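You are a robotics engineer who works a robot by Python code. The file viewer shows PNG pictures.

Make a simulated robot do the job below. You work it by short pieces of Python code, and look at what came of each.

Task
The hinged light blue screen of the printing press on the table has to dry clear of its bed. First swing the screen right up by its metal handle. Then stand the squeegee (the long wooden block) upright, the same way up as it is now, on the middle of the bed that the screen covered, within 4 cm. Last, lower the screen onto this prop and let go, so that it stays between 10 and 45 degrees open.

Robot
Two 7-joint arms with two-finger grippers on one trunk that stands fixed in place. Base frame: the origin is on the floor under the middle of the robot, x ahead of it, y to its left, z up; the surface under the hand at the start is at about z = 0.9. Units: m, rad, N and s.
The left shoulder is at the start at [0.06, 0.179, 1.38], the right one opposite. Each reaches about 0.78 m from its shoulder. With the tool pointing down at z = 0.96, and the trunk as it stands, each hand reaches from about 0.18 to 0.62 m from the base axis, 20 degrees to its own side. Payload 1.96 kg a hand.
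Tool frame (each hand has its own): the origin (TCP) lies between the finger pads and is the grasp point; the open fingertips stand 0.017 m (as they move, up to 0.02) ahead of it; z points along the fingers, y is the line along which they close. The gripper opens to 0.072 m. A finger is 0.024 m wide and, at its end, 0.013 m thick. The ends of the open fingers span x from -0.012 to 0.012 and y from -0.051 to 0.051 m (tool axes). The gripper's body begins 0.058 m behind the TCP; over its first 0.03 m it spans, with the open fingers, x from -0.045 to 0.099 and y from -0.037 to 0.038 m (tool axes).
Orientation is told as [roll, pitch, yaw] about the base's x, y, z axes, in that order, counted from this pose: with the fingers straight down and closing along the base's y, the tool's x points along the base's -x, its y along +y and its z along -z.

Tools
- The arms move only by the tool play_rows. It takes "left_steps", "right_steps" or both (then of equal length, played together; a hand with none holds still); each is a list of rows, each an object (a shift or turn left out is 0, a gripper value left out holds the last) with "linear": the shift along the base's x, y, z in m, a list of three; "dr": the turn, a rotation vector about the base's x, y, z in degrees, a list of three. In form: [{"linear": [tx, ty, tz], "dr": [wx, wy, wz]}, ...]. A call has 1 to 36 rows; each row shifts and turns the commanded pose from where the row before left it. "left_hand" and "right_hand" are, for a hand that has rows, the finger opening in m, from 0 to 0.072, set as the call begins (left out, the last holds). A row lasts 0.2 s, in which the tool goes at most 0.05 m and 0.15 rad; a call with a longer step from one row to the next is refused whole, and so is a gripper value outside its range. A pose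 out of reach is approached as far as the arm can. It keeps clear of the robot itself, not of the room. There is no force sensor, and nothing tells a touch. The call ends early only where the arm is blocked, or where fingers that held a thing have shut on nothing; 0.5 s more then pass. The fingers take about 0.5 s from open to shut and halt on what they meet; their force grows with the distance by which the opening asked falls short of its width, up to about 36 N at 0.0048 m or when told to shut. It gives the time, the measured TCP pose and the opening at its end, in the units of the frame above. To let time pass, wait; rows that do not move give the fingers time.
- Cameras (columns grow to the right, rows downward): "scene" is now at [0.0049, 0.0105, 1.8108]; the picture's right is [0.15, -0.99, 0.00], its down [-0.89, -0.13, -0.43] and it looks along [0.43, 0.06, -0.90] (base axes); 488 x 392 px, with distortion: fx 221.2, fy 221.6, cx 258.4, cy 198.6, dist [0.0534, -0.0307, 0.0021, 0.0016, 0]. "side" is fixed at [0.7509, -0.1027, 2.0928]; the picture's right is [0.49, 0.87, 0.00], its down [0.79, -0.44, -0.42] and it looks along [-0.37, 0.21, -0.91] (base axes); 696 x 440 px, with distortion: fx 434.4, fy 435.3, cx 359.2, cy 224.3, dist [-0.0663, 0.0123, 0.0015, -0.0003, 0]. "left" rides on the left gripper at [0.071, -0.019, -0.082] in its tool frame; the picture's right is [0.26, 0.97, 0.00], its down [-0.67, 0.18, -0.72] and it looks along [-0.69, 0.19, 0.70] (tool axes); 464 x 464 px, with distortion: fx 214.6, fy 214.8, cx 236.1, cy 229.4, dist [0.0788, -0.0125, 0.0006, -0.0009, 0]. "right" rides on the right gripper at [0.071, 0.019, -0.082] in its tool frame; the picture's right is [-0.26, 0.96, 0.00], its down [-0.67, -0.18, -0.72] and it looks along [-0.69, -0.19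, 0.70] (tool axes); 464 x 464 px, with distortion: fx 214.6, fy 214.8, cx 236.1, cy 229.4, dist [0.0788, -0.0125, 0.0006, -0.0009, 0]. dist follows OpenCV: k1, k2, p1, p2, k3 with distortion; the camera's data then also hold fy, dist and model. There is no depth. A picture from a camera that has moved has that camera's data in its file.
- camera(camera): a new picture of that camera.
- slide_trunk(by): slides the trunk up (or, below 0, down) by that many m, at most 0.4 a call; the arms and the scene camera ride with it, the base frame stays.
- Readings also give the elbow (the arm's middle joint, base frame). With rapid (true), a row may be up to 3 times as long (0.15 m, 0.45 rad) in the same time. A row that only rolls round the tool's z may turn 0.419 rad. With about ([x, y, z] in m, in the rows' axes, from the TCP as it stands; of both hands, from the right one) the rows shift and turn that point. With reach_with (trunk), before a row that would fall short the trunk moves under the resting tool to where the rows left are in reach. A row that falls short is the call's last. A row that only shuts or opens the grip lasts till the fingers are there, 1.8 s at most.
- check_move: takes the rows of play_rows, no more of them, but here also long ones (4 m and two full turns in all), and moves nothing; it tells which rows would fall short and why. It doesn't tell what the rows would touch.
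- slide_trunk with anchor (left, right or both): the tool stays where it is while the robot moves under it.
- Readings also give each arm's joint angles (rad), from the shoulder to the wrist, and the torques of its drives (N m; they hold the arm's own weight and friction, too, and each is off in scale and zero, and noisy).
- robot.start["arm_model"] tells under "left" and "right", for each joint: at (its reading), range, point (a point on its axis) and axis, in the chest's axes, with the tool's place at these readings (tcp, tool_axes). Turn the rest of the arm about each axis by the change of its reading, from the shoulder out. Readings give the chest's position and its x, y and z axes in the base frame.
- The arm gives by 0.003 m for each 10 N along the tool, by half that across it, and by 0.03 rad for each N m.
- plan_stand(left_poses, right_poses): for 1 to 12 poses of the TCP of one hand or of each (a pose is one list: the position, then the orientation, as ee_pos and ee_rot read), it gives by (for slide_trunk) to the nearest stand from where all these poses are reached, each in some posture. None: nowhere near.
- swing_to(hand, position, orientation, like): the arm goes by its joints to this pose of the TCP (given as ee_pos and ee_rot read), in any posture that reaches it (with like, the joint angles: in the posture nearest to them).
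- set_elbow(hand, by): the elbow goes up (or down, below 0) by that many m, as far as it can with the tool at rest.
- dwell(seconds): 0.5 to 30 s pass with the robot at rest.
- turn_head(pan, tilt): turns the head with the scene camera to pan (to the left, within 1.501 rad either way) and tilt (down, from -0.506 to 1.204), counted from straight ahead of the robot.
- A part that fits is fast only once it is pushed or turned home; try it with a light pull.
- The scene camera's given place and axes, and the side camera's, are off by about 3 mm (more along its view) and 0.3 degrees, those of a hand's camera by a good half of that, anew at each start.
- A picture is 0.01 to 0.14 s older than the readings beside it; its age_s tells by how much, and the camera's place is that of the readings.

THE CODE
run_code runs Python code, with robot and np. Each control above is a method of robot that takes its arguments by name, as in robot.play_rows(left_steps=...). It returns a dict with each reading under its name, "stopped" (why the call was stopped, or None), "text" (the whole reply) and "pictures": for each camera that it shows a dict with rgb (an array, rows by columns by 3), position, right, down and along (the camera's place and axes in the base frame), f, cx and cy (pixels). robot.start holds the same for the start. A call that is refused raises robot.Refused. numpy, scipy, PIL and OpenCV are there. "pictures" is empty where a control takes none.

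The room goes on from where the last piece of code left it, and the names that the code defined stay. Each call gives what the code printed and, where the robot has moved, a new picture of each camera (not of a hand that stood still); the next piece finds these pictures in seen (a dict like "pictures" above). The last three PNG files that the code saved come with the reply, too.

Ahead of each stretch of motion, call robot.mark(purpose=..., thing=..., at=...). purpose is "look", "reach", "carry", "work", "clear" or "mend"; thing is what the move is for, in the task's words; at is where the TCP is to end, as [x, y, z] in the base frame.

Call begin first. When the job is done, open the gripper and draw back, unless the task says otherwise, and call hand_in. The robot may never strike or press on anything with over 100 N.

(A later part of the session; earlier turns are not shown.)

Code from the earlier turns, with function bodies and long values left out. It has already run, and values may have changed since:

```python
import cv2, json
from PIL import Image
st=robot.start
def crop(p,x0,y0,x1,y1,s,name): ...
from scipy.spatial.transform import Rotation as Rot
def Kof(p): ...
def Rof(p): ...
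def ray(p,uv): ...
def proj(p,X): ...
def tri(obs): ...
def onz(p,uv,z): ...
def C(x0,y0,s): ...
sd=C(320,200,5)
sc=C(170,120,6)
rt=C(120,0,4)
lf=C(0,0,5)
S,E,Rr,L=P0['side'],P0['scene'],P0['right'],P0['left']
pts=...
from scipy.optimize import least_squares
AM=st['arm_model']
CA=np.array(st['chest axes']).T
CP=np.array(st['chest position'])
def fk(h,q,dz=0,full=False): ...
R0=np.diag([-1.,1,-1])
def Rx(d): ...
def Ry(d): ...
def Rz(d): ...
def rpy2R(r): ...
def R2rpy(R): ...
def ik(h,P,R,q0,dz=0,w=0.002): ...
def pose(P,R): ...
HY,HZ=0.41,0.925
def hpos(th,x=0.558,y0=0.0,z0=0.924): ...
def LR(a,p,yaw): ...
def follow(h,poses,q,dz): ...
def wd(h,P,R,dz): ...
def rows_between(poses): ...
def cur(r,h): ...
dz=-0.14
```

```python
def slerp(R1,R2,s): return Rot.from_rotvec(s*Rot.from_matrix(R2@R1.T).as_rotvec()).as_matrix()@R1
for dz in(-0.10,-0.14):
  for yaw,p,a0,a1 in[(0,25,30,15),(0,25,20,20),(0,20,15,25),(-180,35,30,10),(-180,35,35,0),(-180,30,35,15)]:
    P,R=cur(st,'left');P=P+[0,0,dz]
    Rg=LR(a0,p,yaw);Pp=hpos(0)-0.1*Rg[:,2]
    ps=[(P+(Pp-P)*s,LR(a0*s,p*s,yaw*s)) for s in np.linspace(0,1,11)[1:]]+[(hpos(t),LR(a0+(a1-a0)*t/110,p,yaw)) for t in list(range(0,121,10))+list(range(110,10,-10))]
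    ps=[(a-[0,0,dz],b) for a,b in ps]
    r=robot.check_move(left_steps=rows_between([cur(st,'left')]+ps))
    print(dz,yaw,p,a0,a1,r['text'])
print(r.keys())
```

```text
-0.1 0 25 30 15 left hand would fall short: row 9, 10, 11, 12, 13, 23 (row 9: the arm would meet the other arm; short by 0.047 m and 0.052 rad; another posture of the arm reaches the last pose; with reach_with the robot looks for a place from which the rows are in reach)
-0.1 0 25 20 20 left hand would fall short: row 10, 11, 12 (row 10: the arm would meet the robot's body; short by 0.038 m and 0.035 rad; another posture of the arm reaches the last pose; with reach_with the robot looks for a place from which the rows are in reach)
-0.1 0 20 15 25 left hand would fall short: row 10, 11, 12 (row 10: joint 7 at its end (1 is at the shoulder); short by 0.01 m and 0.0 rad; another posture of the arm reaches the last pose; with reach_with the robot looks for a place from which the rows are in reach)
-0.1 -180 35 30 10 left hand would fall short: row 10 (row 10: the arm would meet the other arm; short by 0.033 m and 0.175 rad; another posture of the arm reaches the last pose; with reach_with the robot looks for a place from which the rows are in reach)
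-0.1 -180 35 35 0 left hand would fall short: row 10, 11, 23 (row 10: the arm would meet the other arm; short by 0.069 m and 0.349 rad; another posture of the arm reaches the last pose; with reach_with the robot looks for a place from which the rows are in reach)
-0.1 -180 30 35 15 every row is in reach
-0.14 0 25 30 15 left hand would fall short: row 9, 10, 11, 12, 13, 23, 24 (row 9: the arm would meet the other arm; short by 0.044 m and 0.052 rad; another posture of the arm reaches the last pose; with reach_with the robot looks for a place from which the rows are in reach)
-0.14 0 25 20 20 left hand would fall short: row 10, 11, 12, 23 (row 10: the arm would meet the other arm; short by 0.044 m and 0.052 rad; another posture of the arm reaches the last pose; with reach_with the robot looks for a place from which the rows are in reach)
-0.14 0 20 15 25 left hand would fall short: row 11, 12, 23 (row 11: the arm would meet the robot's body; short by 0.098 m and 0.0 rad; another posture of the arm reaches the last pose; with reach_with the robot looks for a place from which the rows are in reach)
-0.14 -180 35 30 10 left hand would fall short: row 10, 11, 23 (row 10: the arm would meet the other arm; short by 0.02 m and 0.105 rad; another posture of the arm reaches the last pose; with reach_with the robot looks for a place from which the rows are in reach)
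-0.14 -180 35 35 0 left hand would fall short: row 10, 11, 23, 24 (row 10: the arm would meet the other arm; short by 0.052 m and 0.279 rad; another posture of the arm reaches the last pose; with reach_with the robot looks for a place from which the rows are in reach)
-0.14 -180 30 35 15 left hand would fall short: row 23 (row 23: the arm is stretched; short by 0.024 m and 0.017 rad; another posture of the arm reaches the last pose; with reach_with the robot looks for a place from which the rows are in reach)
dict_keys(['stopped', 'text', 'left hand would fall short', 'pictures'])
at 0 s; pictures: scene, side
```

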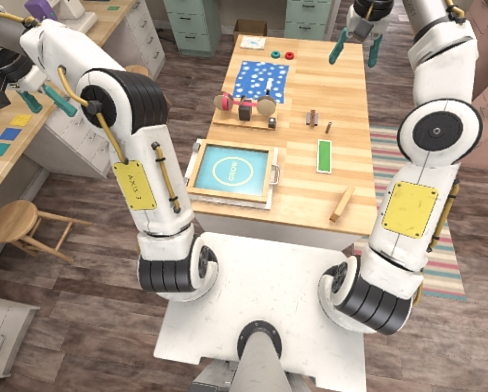

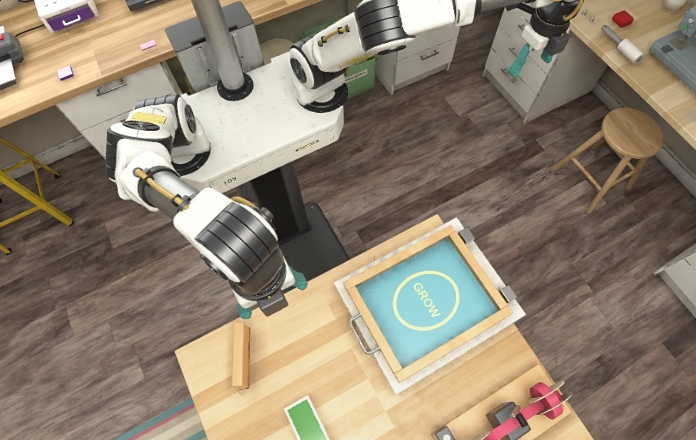

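```python
dz=-0.12
q0=np.array(st['left_joint angles'])
for yaw,p,a0,a1,q7 in[(0,25,30,15,-1.5),(180,35,30,10,1.6)]:
    print('yaw',yaw)
    Rg=LR(a0,p,yaw);Pp=hpos(0)-0.1*Rg[:,2]
    ps=[(Pp,Rg)]+[(hpos(t),LR(a0+(a1-a0)*t/110,p,yaw)) for t in range(0,111,10)]
    o=follow('left',ps,np.array([0.1,1.3,0.9,1.5,1.0,-0.8,q7]),dz)
    for i in range(len(o)): print(i,np.round(o[i][0],2),round(o[i][1],4),fk('left',o[i][0],dz,True)[2][3])
    q1=o[0][0]
    for s in np.linspace(0,1,9):
        P,R=fk('left',q0+(q1-q0)*s,dz);print('   ',P,R[:,2])
for dz in(-0.08,-0.10,-0.12):
  for p in(30,35,40):
    P,R=cur(st,'right');P=P+[0,0,dz]
    Pg=np.array([0.44,-0.283,0.95]);Pe=np.array([0.548,0.215,0.96])
    ps=[(P+(Pg-P)*s,Rz(-24.6*s)@LR(0,p*s,0)) for s in np.linspace(0,1,11)[1:]]+[(Pg+(Pe-Pg)*s+[0,0,0.08*np.sin(np.pi*s)],Rz(-24.6*(1-s))@LR(0,p,0)) for s in np.linspace(0,1,11)[1:]]
    ps=[(a-[0,0,dz],b) for a,b in ps]
    print(dz,p,robot.check_move(right_steps=rows_between([cur(st,'right')]+ps))['text'])
```

```text
yaw 0
0 [-0.11  1.34  0.92  1.34  1.42 -1.42 -1.79] 0.0 [0.3221 0.1215 1.3009]
1 [-0.1   1.53  0.82  1.13  1.33 -1.25 -1.87] 0.0 [0.3261 0.1271 1.2476]
2 [ 0.    1.35  0.89  1.32  1.39 -1.31 -1.89] 0.0 [0.3274 0.1536 1.2994]
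3 [ 0.13  1.18  0.99  1.46  1.46 -1.34 -1.94] 0.0 [0.3176 0.1839 1.3458]
4 [ 0.28  1.03  1.09  1.56  1.55 -1.36 -2.04] 0.0 [0.2979 0.2166 1.3857]
5 [ 0.46  0.91  1.21  1.61  1.64 -1.36 -2.16] 0.0 [0.2705 0.2492 1.417 ]
6 [ 0.67  0.82  1.33  1.63  1.73 -1.34 -2.32] 0.0 [0.2395 0.2793 1.4379]
7 [ 0.87  0.79  1.45  1.6   1.79 -1.34 -2.5 ] 0.0 [0.2105 0.3061 1.4476]
8 [ 1.04  0.8   1.52  1.53  1.84 -1.33 -2.69] 0.0 [0.1881 0.3292 1.4473]
9 [ 1.14  0.84  1.55  1.42  1.86 -1.33 -2.88] 0.0 [0.1749 0.3489 1.4389]
10 [ 1.19  1.11  1.79  1.32  1.57 -1.49 -2.97] 0.0113 [0.1797 0.3883 1.3862]
11 [ 1.27  1.11  1.71  1.29  1.57 -1.36 -2.97] 0.0384 [0.1625 0.3988 1.3836]
12 [ 1.32  1.11  1.59  1.24  1.57 -1.2  -2.97] 0.0627 [0.1524 0.4054 1.3797]
    [0.3385 0.5282 1.3337] [ 0.0008  0.0022 -1.    ]
    [0.4927 0.4233 1.2721] [ 0.3439 -0.3804 -0.8585]
    [0.5948 0.2956 1.2606] [ 0.5175 -0.7312 -0.4444]
    [0.6517 0.1972 1.2811] [ 0.5852 -0.8041  0.1047]
    [0.6826 0.1495 1.2946] [ 0.6564 -0.5261  0.5407]
    [0.6966 0.1355 1.2643] [ 0.7713 -0.0354  0.6355]
    [0.6841 0.1155 1.1816] [0.8535 0.4106 0.3209]
    [0.6263 0.0566 1.076 ] [ 0.7651  0.5922 -0.2527]
    [ 0.5157 -0.0453  1.0025] [ 0.4227  0.4531 -0.7849]
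yaw 180
0 [-0.11  1.28  0.84  1.55  1.26 -1.36  1.56] 0.0 [0.32   0.1246 1.3156]
1 [-0.1   1.47  0.73  1.28  1.16 -1.19  1.47] 0.0 [0.3268 0.1295 1.2607]
2 [ 0.01  1.28  0.81  1.47  1.23 -1.22  1.44] 0.0 [0.3248 0.1559 1.3152]
3 [ 0.14  1.1   0.91  1.62  1.32 -1.22  1.37] 0.0 [0.3105 0.1869 1.3646]
4 [ 0.31  0.93  1.03  1.72  1.43 -1.19  1.27] 0.0 [0.2846 0.2201 1.4072]
5 [ 0.52  0.79  1.16  1.78  1.55 -1.15  1.13] 0.0 [0.2498 0.2523 1.4403]
6 [ 0.77  0.7   1.32  1.8   1.67 -1.1   0.94] 0.0 [0.2124 0.2819 1.4604]
7 [ 1.02  0.69  1.47  1.77  1.77 -1.07  0.74] 0.0 [0.18   0.3105 1.4658]
8 [ 1.21  0.74  1.57  1.69  1.84 -1.07  0.52] 0.0 [0.1566 0.3374 1.4591]
9 [ 1.31  0.82  1.61  1.57  1.88 -1.09  0.3 ] 0.0 [0.1435 0.3609 1.4445]
10 [ 1.34  0.92  1.61  1.41  1.92 -1.11  0.09] 0.0 [0.1411 0.3805 1.4242]
11 [ 1.32  1.03  1.58  1.18  1.94 -1.15 -0.13] 0.0 [0.1503 0.3947 1.3993]
12 [ 1.23  1.15  1.56  0.87  1.95 -1.2  -0.37] 0.0 [0.1749 0.3995 1.3706]
    [0.3385 0.5282 1.3337] [ 0.0008  0.0022 -1.    ]
    [0.4836 0.4297 1.2692] [ 0.3374 -0.3673 -0.8667]
    [0.5827 0.3101 1.2503] [ 0.525  -0.6999 -0.4843]
    [0.6411 0.2139 1.2599] [ 0.6198 -0.7846  0.0172]
    [0.6733 0.1591 1.2644] [ 0.7126 -0.5618  0.4203]
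    [0.686  0.1327 1.2332] [ 0.8355 -0.1457  0.5299]
    [0.6706 0.1038 1.1591] [0.9249 0.2542 0.2828]
    [0.6113 0.047  1.0651] [ 0.8642  0.4577 -0.209 ]
    [ 0.5006 -0.041   0.9949] [ 0.5736  0.4095 -0.7094]
-0.08 30 every row is in reach
-0.08 35 every row is in reach
-0.08 40 every row is in reach
-0.1 30 every row is in reach
-0.1 35 every row is in reach
-0.1 40 every row is in reach
-0.12 30 every row is in reach
-0.12 35 every row is in reach
-0.12 40 every row is in reach
at 0 s; pictures: scene, side
```

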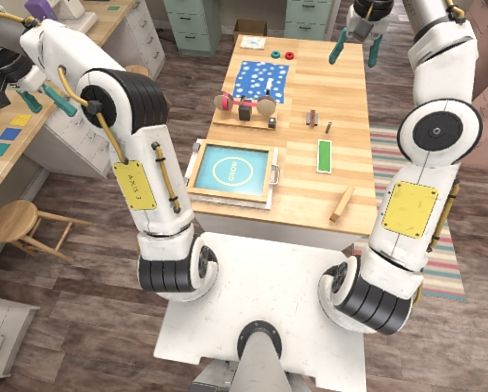

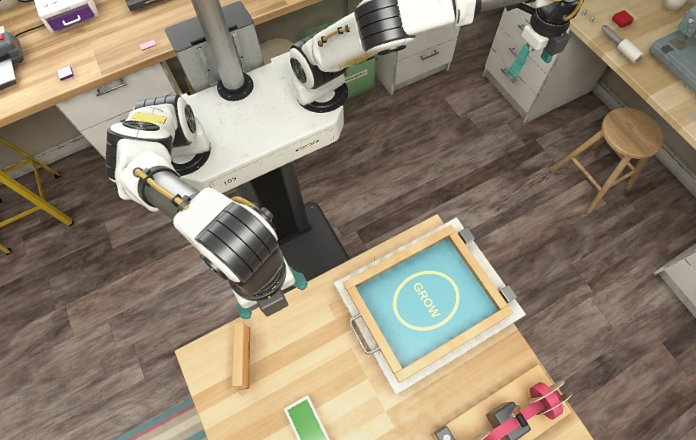

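```python
Pw=np.array([0.555,0.14,1.15]);Rw=LR(27,35,180)
qw,e=ik('left',Pw,Rw,np.array([0.3,0.95,0.9,1.7,1.3,-1.15,1.3]),-0.10);print(qw,e)
for s in np.linspace(0,1,7): print(fk('left',q0+(qw-q0)*s,-0.10)[0])
robot.mark(purpose='reach',thing='metal handle of the screen',at=[0.56,0.0,0.925])
r=robot.slide_trunk(by=-0.10);print(r['text'])
r=robot.swing_to(hand='left',position=[float(x) for x in Pw],orientation=[float(x) for x in R2rpy(Rw)],like=[float(x) for x in qw]);print(r['text'])
```

```text
[ 0.5161  0.8105  0.9852  1.8717  1.4024 -1.0498  1.2308] 1.2098842554613047e-05
[0.3385 0.5282 1.3537]
[0.4987 0.4377 1.3005]
[0.5998 0.3622 1.3292]
[0.6448 0.3473 1.3545]
[0.6529 0.3461 1.311 ]
[0.6276 0.2831 1.2172]
[0.555 0.14  1.15 ]
time: 1.8
left_ee_pos: [0.3421, 0.5296, 1.3528]
left_ee_rot: [0.002, 0.0, -0.001]
left_opening: 0.0719
left_joint angles: [0.138, 0.698, -1.318, 1.225, -2.464, -1.679, 1.845]
left_joint torques: [-0.72, -10.44, -4.81, -3.85, -0.02, 0.07, -0.04]
left_elbow: [0.2329, 0.2377, 1.4832]
right_ee_pos: [0.5429, -0.1259, 1.3967]
right_ee_rot: [-0.001, 0.001, 0.0]
right_opening: 0.0719
right_joint angles: [0.319, 0.826, 1.22, 0.709, 2.313, -1.929, -2.749]
right_joint torques: [0.52, -12.85, 3.44, -3.54, 0.03, 0.04, 0.09]
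right_elbow: [0.2675, -0.2123, 1.4532]
trunk travel left (down, up): [-0.825, 0.165]
chest position: [0.0023, 0.0002, 1.2793]
chest axes: [[1.0, 0.0, -0.002], [0.0, 1.0, -0.0009], [0.002, 0.0009, 1.0]]
head pan, tilt: [0.147, 1.121]
time: 6.5
left_ee_pos: [0.5562, 0.1396, 1.1499]
left_ee_rot: [-0.557, 0.533, 2.833]
left_opening: 0.0719
left_joint angles: [0.511, 0.784, 0.969, 1.888, 1.415, -1.03, 1.237]
left_joint torques: [0.07, -11.85, 3.86, -3.27, -0.62, -0.4, -0.04]
left_elbow: [0.2522, 0.2524, 1.4574]
right_ee_pos: [0.5429, -0.1274, 1.3964]
right_ee_rot: [-0.001, 0.001, 0.0]
right_opening: 0.0719
right_joint angles: [0.325, 0.826, 1.222, 0.717, 2.314, -1.925, -2.747]
right_joint torques: [0.23, -13.57, 3.65, -3.64, 0.05, -0.03, 0.05]
right_elbow: [0.2652, -0.214, 1.4516]
trunk travel left (down, up): [-0.825, 0.165]
chest position: [0.0034, 0.0006, 1.2798]
chest axes: [[1.0, 0.0, -0.0025], [0.0, 1.0, 0.0], [0.0025, 0.0, 1.0]]
head pan, tilt: [0.147, 1.121]
at 6 s; pictures: scene, right, left, side
```

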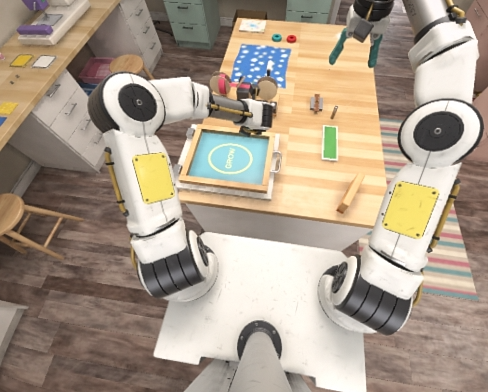

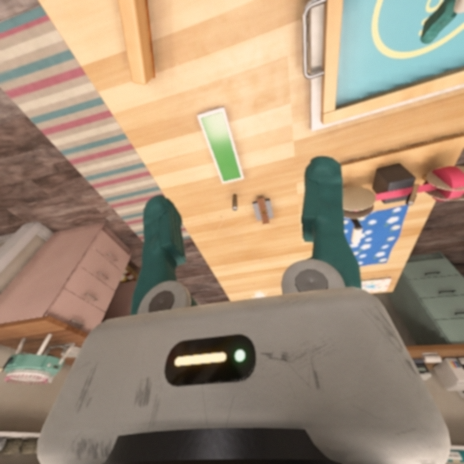

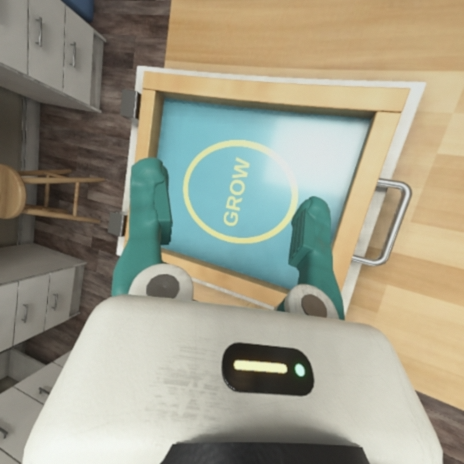

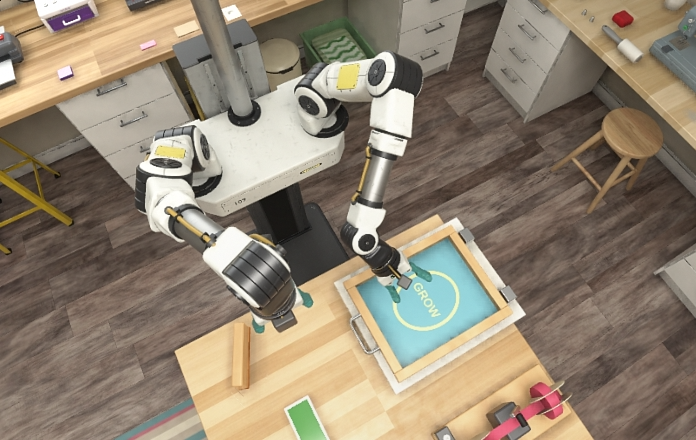

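```python
def avg(cam,n=4):
    ps=[robot.camera(camera=cam)['pictures'][cam] for i in range(n)]
    p=dict(ps[-1]);p['rgb']=np.mean([x['rgb'] for x in ps],0).round().astype(np.uint8);return p
P1=dict(seen)
crop(P1['left'],100,55,190,145,11,'a.png')
crop(P1['left'],325,70,435,280,6,'b.png')
crop(P1['right'],280,0,370,140,8,'c.png')
```

```text
at 6 s; pictures: a.png, b.png, c.png
```

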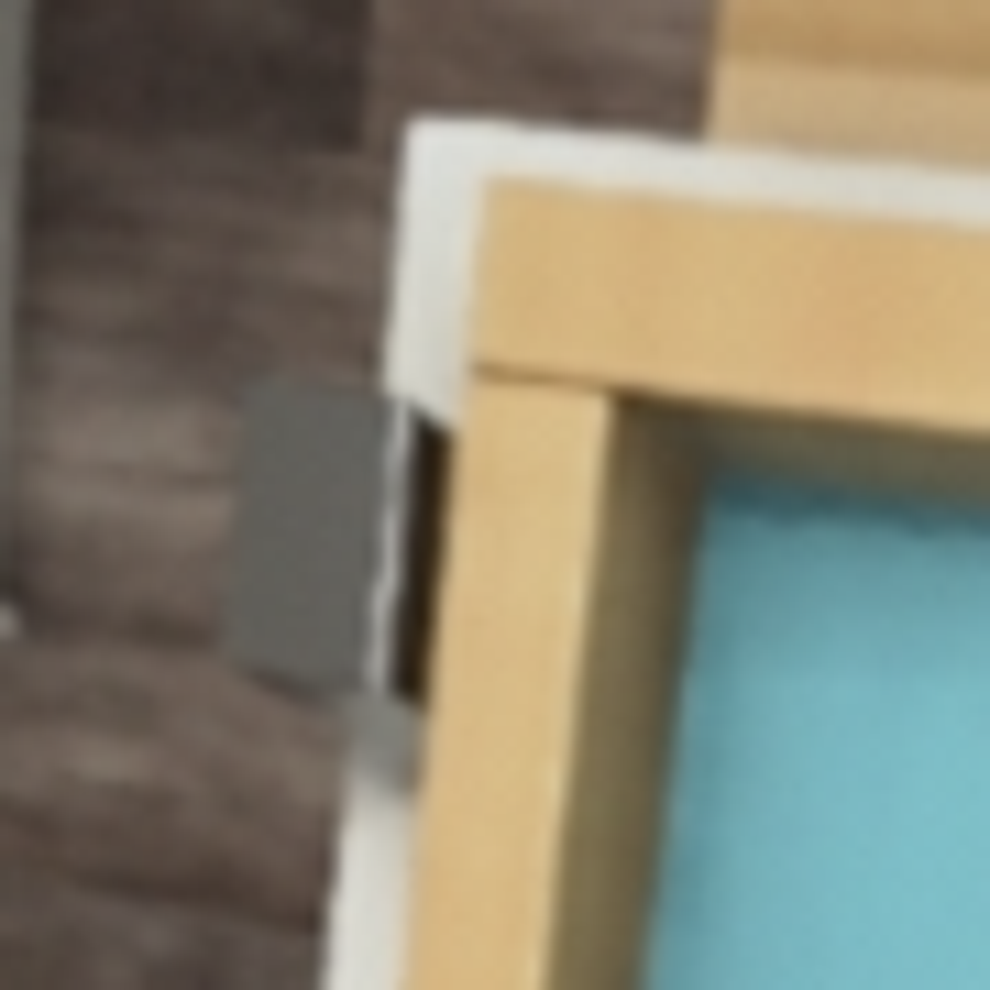

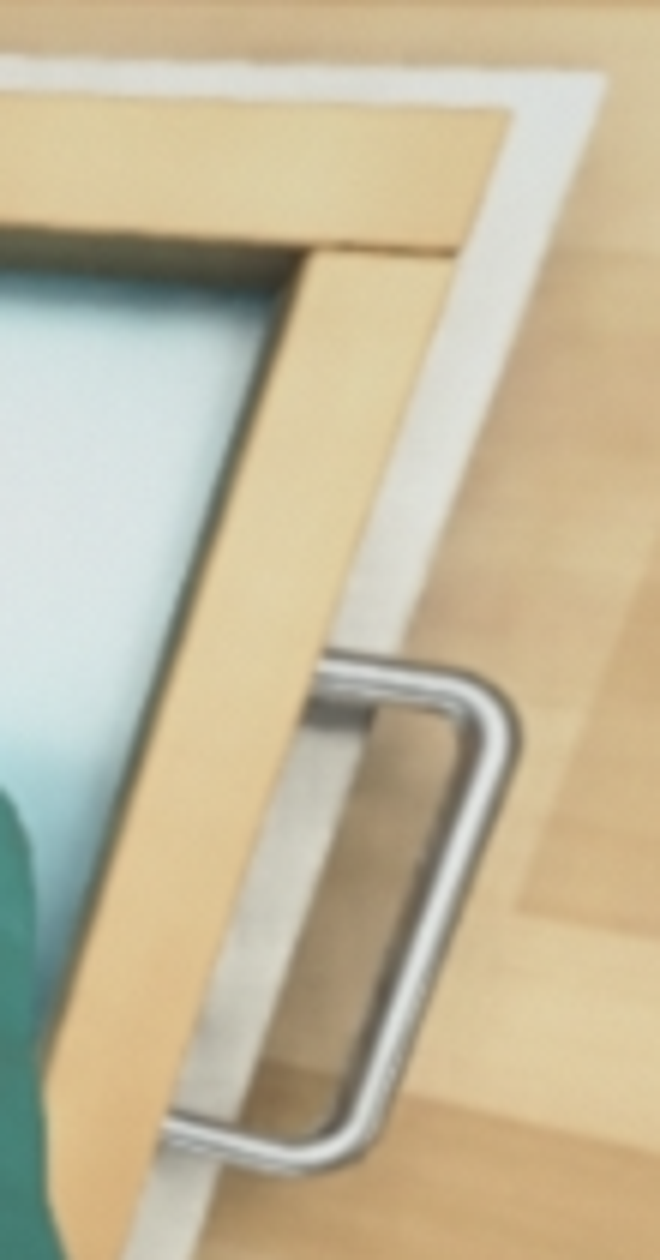

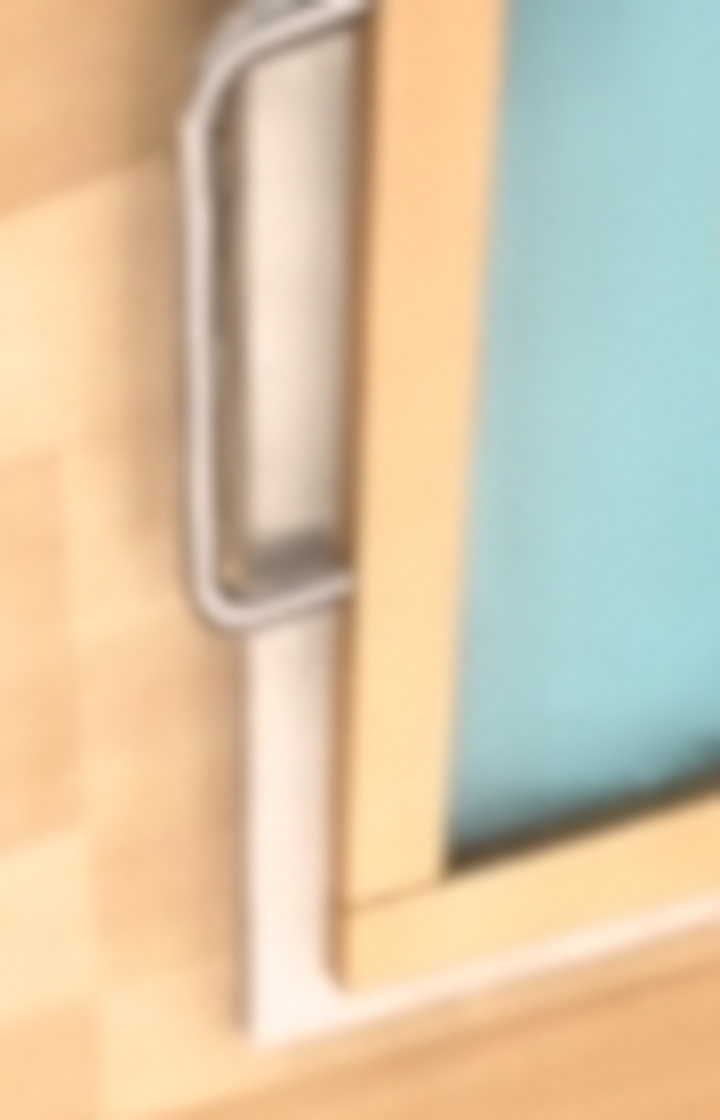

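```python
L1,R1=P1['left'],P1['right'];la=C(100,55,11);lb=C(325,70,6);rc=C(280,0,8)
more={'frame far-right':[(L1,lb(515,110)),(R1,rc(343,995))],'bed far-right':[(L1,lb(607,74)),(R1,rc(250,1047))],
'frame far-left':[(L1,la(485,175))],'bed far-left':[(L1,la(408,118))],'hinge far':[(L1,la(312,530))]}
for k,o in more.items():
    X,e=tri(pts[k]+o+o);print(k,X,e[:len(pts[k]+o)])
print('inner far-right',tri([(L1,lb(308,250)),(R1,rc(443,882)),(S,sd(413,843)),(L,lf(172,738))]))
print('mesh far-right',tri([(L1,lb(268,295)),(L,lf(195,722))]))
print('mesh far-left',[onz(L1,la(712,470),z) for z in(0.91,0.915)],onz(L1,la(612,392),0.934))
# bar centre line: rays in the y-z plane
obs=[(L1,lb(470,800)),(L1,lb(425,925)),(L1,lb(380,1060)),(R1,rc(200,300)),(R1,rc(205,500)),(S,sd(176,655)),(S,sd(210,720)),(E,sc(651,330))]
for p,uv in obs: print([onz(p,uv,z) for z in(0.92,0.925,0.93)])
print('legs',onz(L1,lb(380,680),0.924),onz(L1,lb(220,1140),0.924))
print('dia',onz(L1,lb(400,655),0.924)-onz(L1,lb(392,708),0.924))
print('frame edge',onz(L1,lb(245,890),0.934),onz(R1,rc(362,300),0.934),'bed edge',onz(L1,lb(317,890),0.91),onz(R1,rc(245,300),0.91))
print('block',[onz(L1,la(*u),0.94) for u in[(245,380),(405,392),(375,690),(222,668)]])
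print('block',[onz(L,lf(*u),0.94) for u in[(852,447),(915,458),(908,552),(849,540)]])
```

```text
frame far-right [0.7155 0.0361 0.9356] [array([1.1, 0. ]), array([ 0.5, -0.5]), array([0.5, 0.7]), array([-1.5,  3.6]), array([-0.2,  0.2])]
bed far-right [0.7355 0.0167 0.9082] [array([0.7, 0.4]), array([ 0.4, -0.5]), array([0.1, 0.5]), array([-1.4,  3.2]), array([0.2, 0.1])]
frame far-left [0.7119 0.3965 0.942 ] [array([ 1.3, -0.8]), array([-0.1, -2.1]), array([2.9, 4.6])]
bed far-left [0.7318 0.435  0.9181] [array([ 0.9, -1.1]), array([ 0.1, -1.5]), array([0.2, 0.2]), array([2.2, 3. ])]
hinge far [0.6629 0.4161 0.9468] [array([ 0.3, -1.2]), array([0.8, 0.4]), array([ 0. , -2.1]), array([2.9, 3.5])]
inner far-right (array([0.6893, 0.0594, 0.9439]), [array([3.3, 1.1]), array([-0.1,  0.3]), array([ 0.8, -0.6]), array([0.8, 0.2])])
mesh far-right (array([0.6839, 0.0654, 0.9344]), [array([0.2, 1.3]), array([0.4, 0.6])])
mesh far-left [array([0.6962, 0.3852, 0.91  ]), array([0.6943, 0.3812, 0.915 ])] [0.6956 0.3845 0.934 ]
[array([ 0.5959, -0.002 ,  0.92  ]), array([ 0.5954, -0.0004,  0.925 ]), array([0.595 , 0.0013, 0.93  ])]
[array([ 0.5686, -0.0022,  0.92  ]), array([ 0.5685, -0.0005,  0.925 ]), array([0.5685, 0.0012, 0.93  ])]
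[array([ 0.538 , -0.0027,  0.92  ]), array([ 0.5384, -0.001 ,  0.925 ]), array([0.5389, 0.0006, 0.93  ])]
[array([0.5542, 0.0031, 0.92  ]), array([0.5535, 0.0021, 0.925 ]), array([0.5528, 0.0011, 0.93  ])]
[array([0.5915, 0.0035, 0.92  ]), array([0.5904, 0.0025, 0.925 ]), array([0.5894, 0.0015, 0.93  ])]
[array([ 0.5429, -0.0003,  0.92  ]), array([ 0.5438, -0.0008,  0.925 ]), array([ 0.5447, -0.0012,  0.93  ])]
[array([ 0.5817, -0.0011,  0.92  ]), array([ 0.5824, -0.0016,  0.925 ]), array([ 0.5831, -0.002 ,  0.93  ])]
[array([ 0.5657, -0.0012,  0.92  ]), array([ 0.5626, -0.0011,  0.925 ]), array([ 0.5594, -0.0011,  0.93  ])]
legs [0.6166 0.0216 0.924 ] [0.5123 0.0222 0.924 ]
dia [0.0108 0.0019 0.    ]
frame edge [0.5682 0.035  0.934 ] [0.5627 0.0358 0.934 ] bed edge [0.5715 0.016  0.91  ] [0.5588 0.0154 0.91  ]
block [array([0.6885, 0.4436, 0.94  ]), array([0.6898, 0.4149, 0.94  ]), array([0.6491, 0.4152, 0.94  ]), array([0.6485, 0.4435, 0.94  ])]
block [array([0.4469, 0.3987, 0.94  ]), array([0.4431, 0.427 , 0.94  ]), array([0.4836, 0.4266, 0.94  ]), array([0.4863, 0.3985, 0.94  ])]
at 6 s; pictures: none, as the robot has not moved
```

```python
def corr(p,d):
    q=dict(p);Rm=Rof(p);q['position']=np.array(p['position'])+Rm.T@d[:3]
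    Rn=cv2.Rodrigues(np.array(d[3:],float))[0]@Rm;q['right'],q['down'],q['along']=Rn;return q
names=['cx','cy','yaw','W','Ln','zt','zb','m','mb','bw','hy','hz','hx','bary','barz','legx','ztab']
x0=dict(zip(names,[0.564,0.215,0,0.15,0.18,0.94,0.912,0.02,0.04,0.025,0.02,0.95,0.1,0.035,0.927,0.052,0.9]))
def W(g,x,y,z): 
    c,s=np.cos(g['yaw']),np.sin(g['yaw']);return np.array([g['cx']+c*x-s*y,g['cy']+s*x+c*y,z])
def model(g):
    w,l,m=g['W'],g['Ln'],g['m'];b=g['bw']
    return {'frame near-right':W(g,-w,-l,g['zt']),'frame far-right':W(g,w,-l,g['zt']),'frame near-left':W(g,-w,l,g['zt']),'frame far-left':W(g,w,l,g['zt']),
    'bed near-right':W(g,-w-m,-l-m,g['zb']),'bed far-right':W(g,w+m,-l-m,g['zb']),'bed near-left':W(g,-w-m,l+g['mb'],g['zb']),'bed far-left':W(g,w+m,l+g['mb'],g['zb']),
    'hinge near':W(g,-g['hx'],l+g['hy'],g['hz']),'hinge far':W(g,g['hx'],l+g['hy'],g['hz']),
    'in far-right':W(g,w-b,-l+b,g['zt']),'in far-left':W(g,w-b,l-b,g['zt']),'in near-left':W(g,-w+b,l-b,g['zt']),'in near-right':W(g,-w+b,-l+b,g['zt'])}
OB=[(k,p,uv) for k in pts for p,uv in pts[k]+more.get(k,[]) if k.split()[0] in('frame','bed','hinge')]
OB+=[('in far-right',p,uv) for p,uv in[(L1,lb(308,250)),(R1,rc(443,882)),(S,sd(413,843)),(L,lf(172,738)),(Rr,rt(810,385))]]
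OB+=[('in far-left',L1,la(612,392)),('in far-left',S,sd(900,548)),('in near-left',S,sd(647,177)),('in near-left',L,lf(786,408)),('in near-right',S,sd(178,432))]
BAR=list(obs);LEG=[(1,L1,lb(380,680)),(-1,L1,lb(220,1140)),(1,R1,rc(300,598)),(-1,R1,rc(310,25)),(1,S,sd(280,753)),(-1,S,sd(187,583))]
views=[(S,'side'),(E,'scene'),(L,'left'),(L1,'left'),(Rr,'right'),(R1,'right')];cams=['side','scene','left','right']
sig={'side':np.r_[.003,.003,.006,[.005]*3],'scene':np.r_[.003,.003,.006,[.005]*3],'left':np.r_[.0017,.0017,.003,[.003]*3],'right':np.r_[.0017,.0017,.003,[.003]*3]};sv=np.r_[[.001]*3,[.002]*3]
def dline(p,A,B,uv):
    a=proj(p,A+(B-A)*np.linspace(-.2,1.2,15)[:,None]);i=min(np.argmin(np.linalg.norm(a-uv,axis=1)),13);t=a[i+1]-a[i];t/=np.linalg.norm(t);d=uv-a[i];return t[0]*d[1]-t[1]*d[0]
n=len(names)
def res(x):
    g=dict(zip(names,x[:n]));M=model(g);cd={c:x[n+6*i:n+6*i+6]*sig[c] for i,c in enumerate(cams)}
    V={id(p):corr(p,cd[c]+x[n+24+6*j:n+30+6*j]*sv) for j,(p,c) in enumerate(views)}
    r=[(proj(V[id(p)],M[k])[0]-uv)/0.5 for k,p,uv in OB]
    yb=-g['Ln']-g['bary']
    r+=[[dline(V[id(p)],W(g,-.05,yb,g['barz']),W(g,.05,yb,g['barz']),uv)/0.6] for p,uv in BAR]
    r+=[[dline(V[id(p)],W(g,s*g['legx'],yb,g['barz']),W(g,s*g['legx'],-g['Ln'],g['barz']),uv)/0.6] for s,p,uv in LEG]
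    return np.concatenate(r+[x[n:]])
s=least_squares(res,np.r_[list(x0.values()),np.zeros(24+36)],x_scale=np.r_[[.003]*n,np.ones(60)],loss='soft_l1',f_scale=2)
cov=np.linalg.pinv(s.jac.T@s.jac);G=dict(zip(names,s.x[:n]))
for i,k in enumerate(names):print(k,round(G[k],4),round(np.sqrt(cov[i,i]),4))
CD={c:s.x[n+6*i:n+6*i+6]*sig[c] for i,c in enumerate(cams)};print(CD,np.sqrt(np.mean(s.fun**2)),s.x[n:].round(1))
cn={id(p):c for p,c in views}
for k in pts:
    if k[:2] in('sq','ta'): print(k,tri([(corr(p,CD[cn[id(p)]]),uv) for p,uv in pts[k]]))
```

```text
cx 0.5648 0.0013
cy 0.2176 0.0011
yaw -0.0001 0.0025
W 0.1491 0.0007
Ln 0.1796 0.0008
zt 0.942 0.0032
zb 0.9148 0.0033
m 0.0197 0.0004
mb 0.0399 0.0008
bw 0.0246 0.0003
hy 0.0206 0.0009
hz 0.945 0.0033
hx 0.1002 0.0007
bary 0.0352 0.0006
barz 0.9346 0.0038
legx 0.0498 0.0005
code12:34: RuntimeWarning: invalid value encountered in sqrt
  for i,k in enumerate(names):print(k,round(G[k],4),round(np.sqrt(cov[i,i]),4))
ztab 1.0144 nan
{'side': array([ 0.0006, -0.0009,  0.0016, -0.0009, -0.0029, -0.0008]), 'scene': array([-0.0005, -0.0012, -0.0023, -0.0036,  0.001 , -0.0056]), 'left': array([ 0.0008, -0.0002,  0.0038,  0.001 , -0.0022,  0.0005]), 'right': array([ 0.0005,  0.0008, -0.0032,  0.001 , -0.0019, -0.0008])} 0.5291167270345349 [ 0.2 -0.3  0.3 -0.2 -0.6 -0.2 -0.2 -0.4 -0.4 -0.7  0.2 -1.1  0.5 -0.1
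  1.3  0.3 -0.7  0.2  0.3  0.4 -1.1  0.3 -0.6 -0.3  0.1 -0.1  0.  -0.1
 -0.2 -0.1 -0.1 -0.1 -0.1 -0.3  0.1 -0.4 -0.1 -0.1 -0.  -0.1  0.1 -0.5
  0.4  0.   0.4  0.4 -0.6  0.6  0.3  0.2 -0.1  0.3 -0.4 -0.3 -0.1  0.
 -0.3 -0.  -0.   0.1]
table corner (array([0.3509, 0.4003, 0.8961]), [array([0.2, 0.1]), array([-0.2, -0.4])])
sq top near-left (array([ 0.3916, -0.2438,  0.9667]), [array([-0.4,  0.1]), array([-0.3, -0.1])])
sq top near-right (array([ 0.3802, -0.2649,  0.9688]), [array([ 0.1, -0. ]), array([0., 0.])])
sq top far-left (array([ 0.5335, -0.3095,  0.9669]), [array([-0.1,  0.1]), array([ 0. , -0.1]), array([ 0.2, -0.3])])
sq top far-right (array([ 0.5228, -0.3304,  0.9696]), [array([-0.1,  0.3]), array([ 0. , -0.1]), array([ 0. , -0.6])])
sq bot near-left (array([ 0.3892, -0.2422,  0.8963]), [array([-0.5,  0.1]), array([-0.3, -0.1])])
sq bot far-left (array([ 0.5365, -0.308 ,  0.9027]), [array([-0.1, -0. ]), array([0.1, 0. ])])
at 6 s; pictures: none, as the robot has not moved
```

```python
def ease(n): 
    t=np.linspace(0,1,n+1);return 0.35*t+0.65*(0.5-0.5*np.cos(np.pi*t))
def bez(pts,s):
    pts=[np.array(p,float) for p in pts]
    while len(pts)>1: pts=[a+(b-a)*s for a,b in zip(pts[:-1],pts[1:])]
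    return pts[0]
def path(ctrl,Ra,Rb,n): return [(bez(ctrl,s),slerp(Ra,Rb,s)) for s in ease(n)]
def lim(rows): return max(np.linalg.norm(x['linear']) for x in rows),np.radians(max(np.linalg.norm(x['dr']) for x in rows))
def show(r,hs=('left','right')):
    print('t',r['time'],'stopped',r['stopped'],'chest',r['chest position'])
    for h in hs: print(h,r[h+'_ee_pos'],r[h+'_ee_rot'],r[h+'_opening'],'q',r[h+'_joint angles'],'tau',r[h+'_joint torques'])
A0=25;PL=35
RgL=LR(A0,PL,180);uL=Rx(A0)@np.array([0,0,-1.])
bar=np.array([0.565,0.003,0.932])
PpL=bar-0.045*uL+[-0.012,0,0]
sqc=np.array([0.457,-0.287,0.968]);sqyaw=-24.7;PR=33
sdir=Rz(sqyaw)@[1,0,0];RgR=Rz(sqyaw)@LR(0,PR,0)
PgR=sqc-0.015*sdir-[0,0,0.018];PpR=PgR-0.10*RgR[:,2]
Pl,Rl=cur(r,'left');Pr,Rr_=cur(r,'right')
ls=rows_between(path([Pl,PpL-0.10*uL,PpL],Rl,RgL,14));rs=rows_between(path([Pr,PpR+[0.01,0,0.15],PpR],Rr_,RgR,14))
print(lim(ls),lim(rs),PpL,PpR)
c=robot.check_move(left_steps=ls,right_steps=rs);print(c['text'])
if c['text'].startswith('every'):
    robot.mark(purpose='reach',thing='metal handle (left hand) and squeegee (right hand)',at=[float(x) for x in PpL])
    r=robot.play_rows(left_steps=ls,right_steps=rs,left_hand=0.026,right_hand=0.055);show(r)
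```

```text
(np.float64(0.02774841255573763), np.float64(0.0035551386362295966)) (np.float64(0.042709937148825775), np.float64(0.06972291404434038)) [ 0.553  -0.016   0.9728] [ 0.3939 -0.258   1.0339]
every row is in reach
t 10.4 stopped None chest [0.0012, -0.0019, 1.2795]
left [0.5515, -0.0156, 0.9726] [-0.519, 0.549, 2.853] 0.0259 q [-0.075, 1.358, 0.747, 1.401, 1.218, -1.147, 1.534] tau [0.04, -15.84, 3.93, -1.98, -0.65, -0.52, -0.03]
right [0.394, -0.2573, 1.0345] [-0.004, -0.574, -0.429] 0.0549 q [1.075, 0.806, 0.873, 2.484, 0.773, -0.77, -0.929] tau [-0.01, -8.27, 3.79, -1.5, -0.28, -0.4, 0.03]
at 10 s; pictures: scene, right, left, side
```

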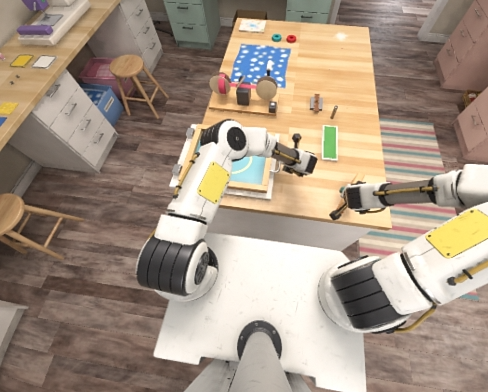

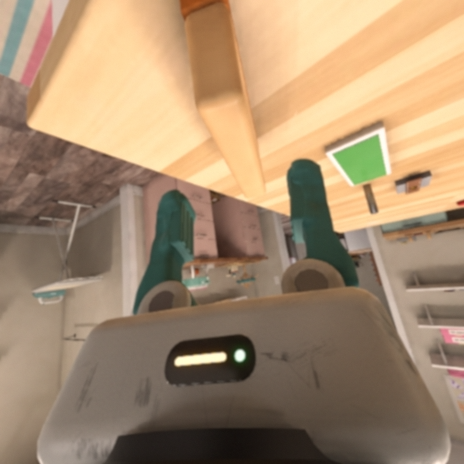

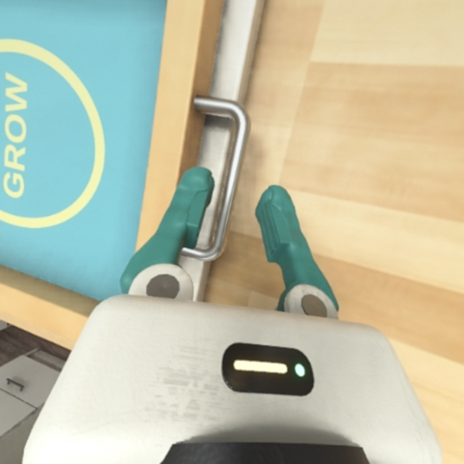

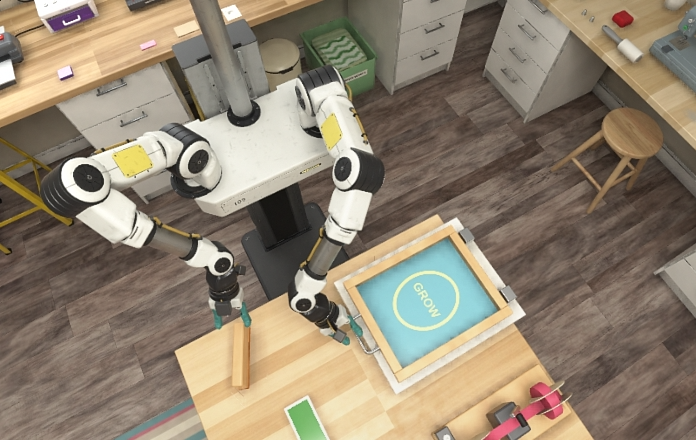

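```python
P2=dict(seen)
def over(p,lines,box,s,name,cam=None):
    x0,y0,x1,y1=box;im=np.array(Image.fromarray(p['rgb'][y0:y1,x0:x1]).resize(((x1-x0)*s,(y1-y0)*s),Image.BICUBIC))
    q=corr(p,CD[cam]) if cam else p
    for A,B in lines:
        X=np.array(A)+(np.array(B)-A)*np.linspace(0,1,12)[:,None]
        c=(X-q['position'])@Rof(q).T;ok=(c[:,2]>0.01)&(np.hypot(c[:,0],c[:,1])<1.6*c[:,2])
        if ok.sum()<2: continue
        a=(proj(q,X[ok])-[x0,y0]+.5)*s-.5
        cv2.polylines(im,[np.round(a*8).astype(np.int32)],False,(255,0,0),1,cv2.LINE_AA,3)
    Image.fromarray(im).save(name)
def loop(ps): return list(zip(ps,ps[1:]+ps[:1]))
M=model(G);yb=-G['Ln']-G['bary']
ln=loop([M['frame '+k] for k in('near-right','far-right','far-left','near-left')])+loop([M['bed '+k] for k in('near-right','far-right','far-left','near-left')])+loop([M['in '+k] for k in('near-right','far-right','far-left','near-left')])
hp=[W(G,-.05,-G['Ln'],.932),W(G,-.05,yb,.932),W(G,.05,yb,.932),W(G,.05,-G['Ln'],.932)];ln+=list(zip(hp[:-1],hp[1:]))
over(P2['left'],ln,(130,60,310,310),5,'a.png','left')
def boxl(c,yaw,l,w,h):
    t=[c+Rz(yaw)@[a*l/2,b*w/2,0] for a,b in[(-1,-1),(1,-1),(1,1),(-1,1)]];b=[x-[0,0,h] for x in t];return loop(t)+loop(b)+list(zip(t,b))
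over(P2['right'],boxl(sqc,sqyaw,.157,.024,.068),(150,0,310,220),5,'b.png','right')
```

```text
at 10 s; pictures: a.png, b.png
```

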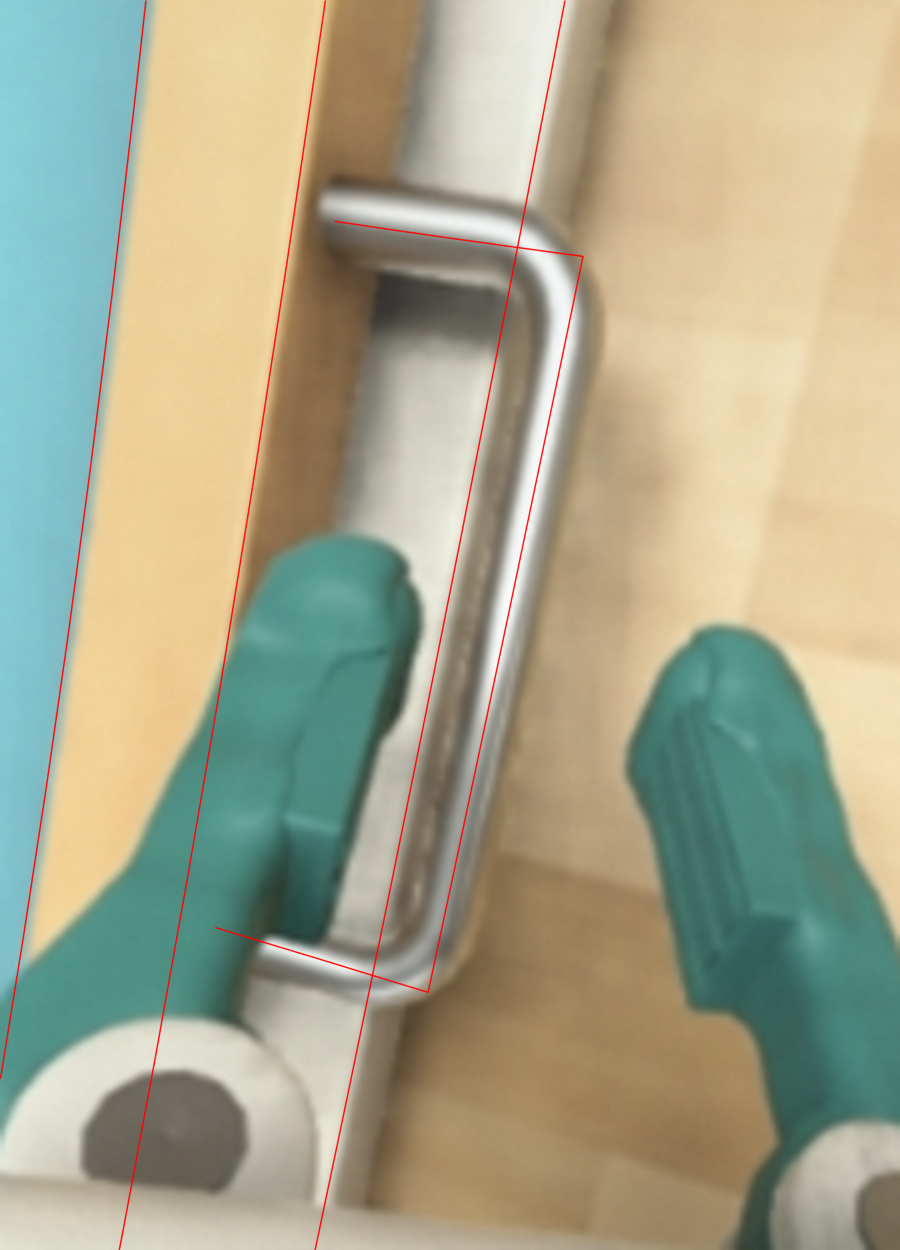

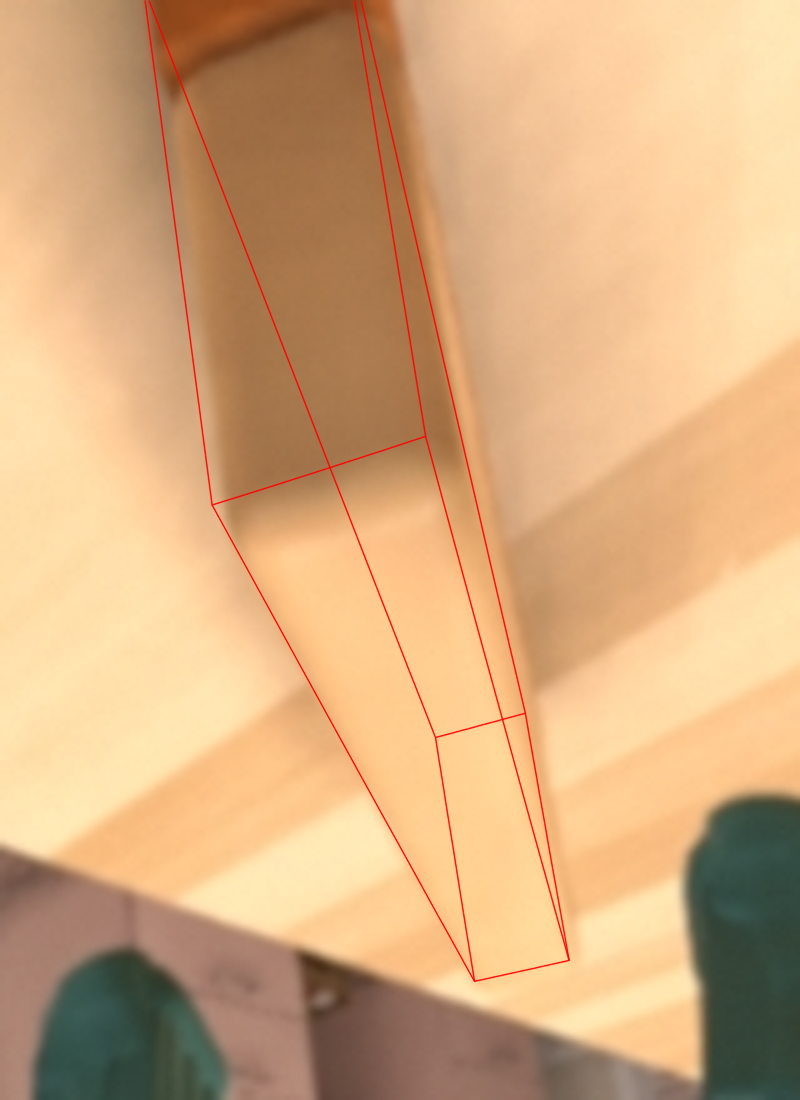

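```python
PgL=np.array([0.563,0.0028,0.932])-0.0005*uL
Pl,Rl=cur(r,'left')
print(Rot.from_matrix(RgL@Rl.T).as_rotvec(degrees=True))
ls=rows_between(path([Pl,PgL],Rl,RgL,5))
robot.mark(purpose='reach',thing='metal handle of the screen',at=[float(x) for x in PgL])
r=robot.play_rows(left_steps=ls);show(r,['left']);rA=r
if r['stopped'] is None and np.linalg.norm(np.array(r['left_ee_pos'])-PgL)<0.003:
    r=robot.play_rows(left_steps=[{}],left_hand=0.007);show(r,['left'])
```

```text
[-0.0319  0.1493  0.006 ]
t 11.7 stopped None chest [0.0013, -0.0018, 1.2795]
left [0.5635, 0.0016, 0.9341] [-0.519, 0.549, 2.853] 0.0259 q [-0.075, 1.457, 0.693, 1.309, 1.162, -1.079, 1.543] tau [0.01, -16.13, 3.68, -2.26, -0.66, -0.56, 0.0]
t 12.5 stopped None chest [0.0009, -0.0015, 1.2796]
left [0.5638, 0.0038, 0.9331] [-0.521, 0.549, 2.854] 0.0065 q [-0.075, 1.456, 0.693, 1.309, 1.164, -1.08, 1.539] tau [-1.08, -14.25, 3.74, -1.16, -0.31, -0.08, 0.01]
at 13 s; pictures: scene, left, side
```

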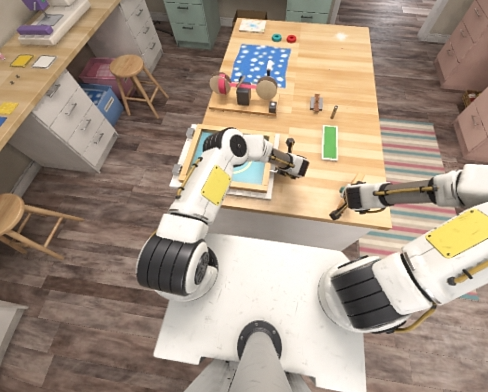

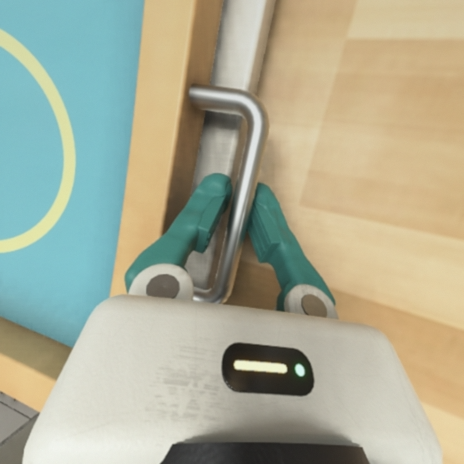

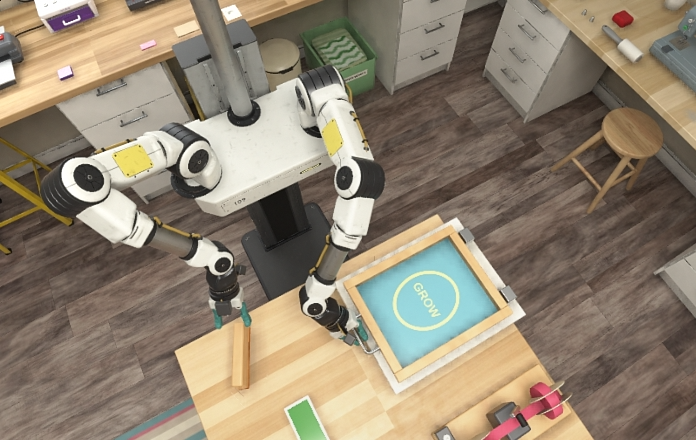

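```python
P3=dict(seen);rG=r
over(P3['left'],ln,(150,70,330,310),5,'a.png','left')
crop(P3['left'],180,160,300,280,9,'b.png')
```

```text
at 13 s; pictures: a.png, b.png
```

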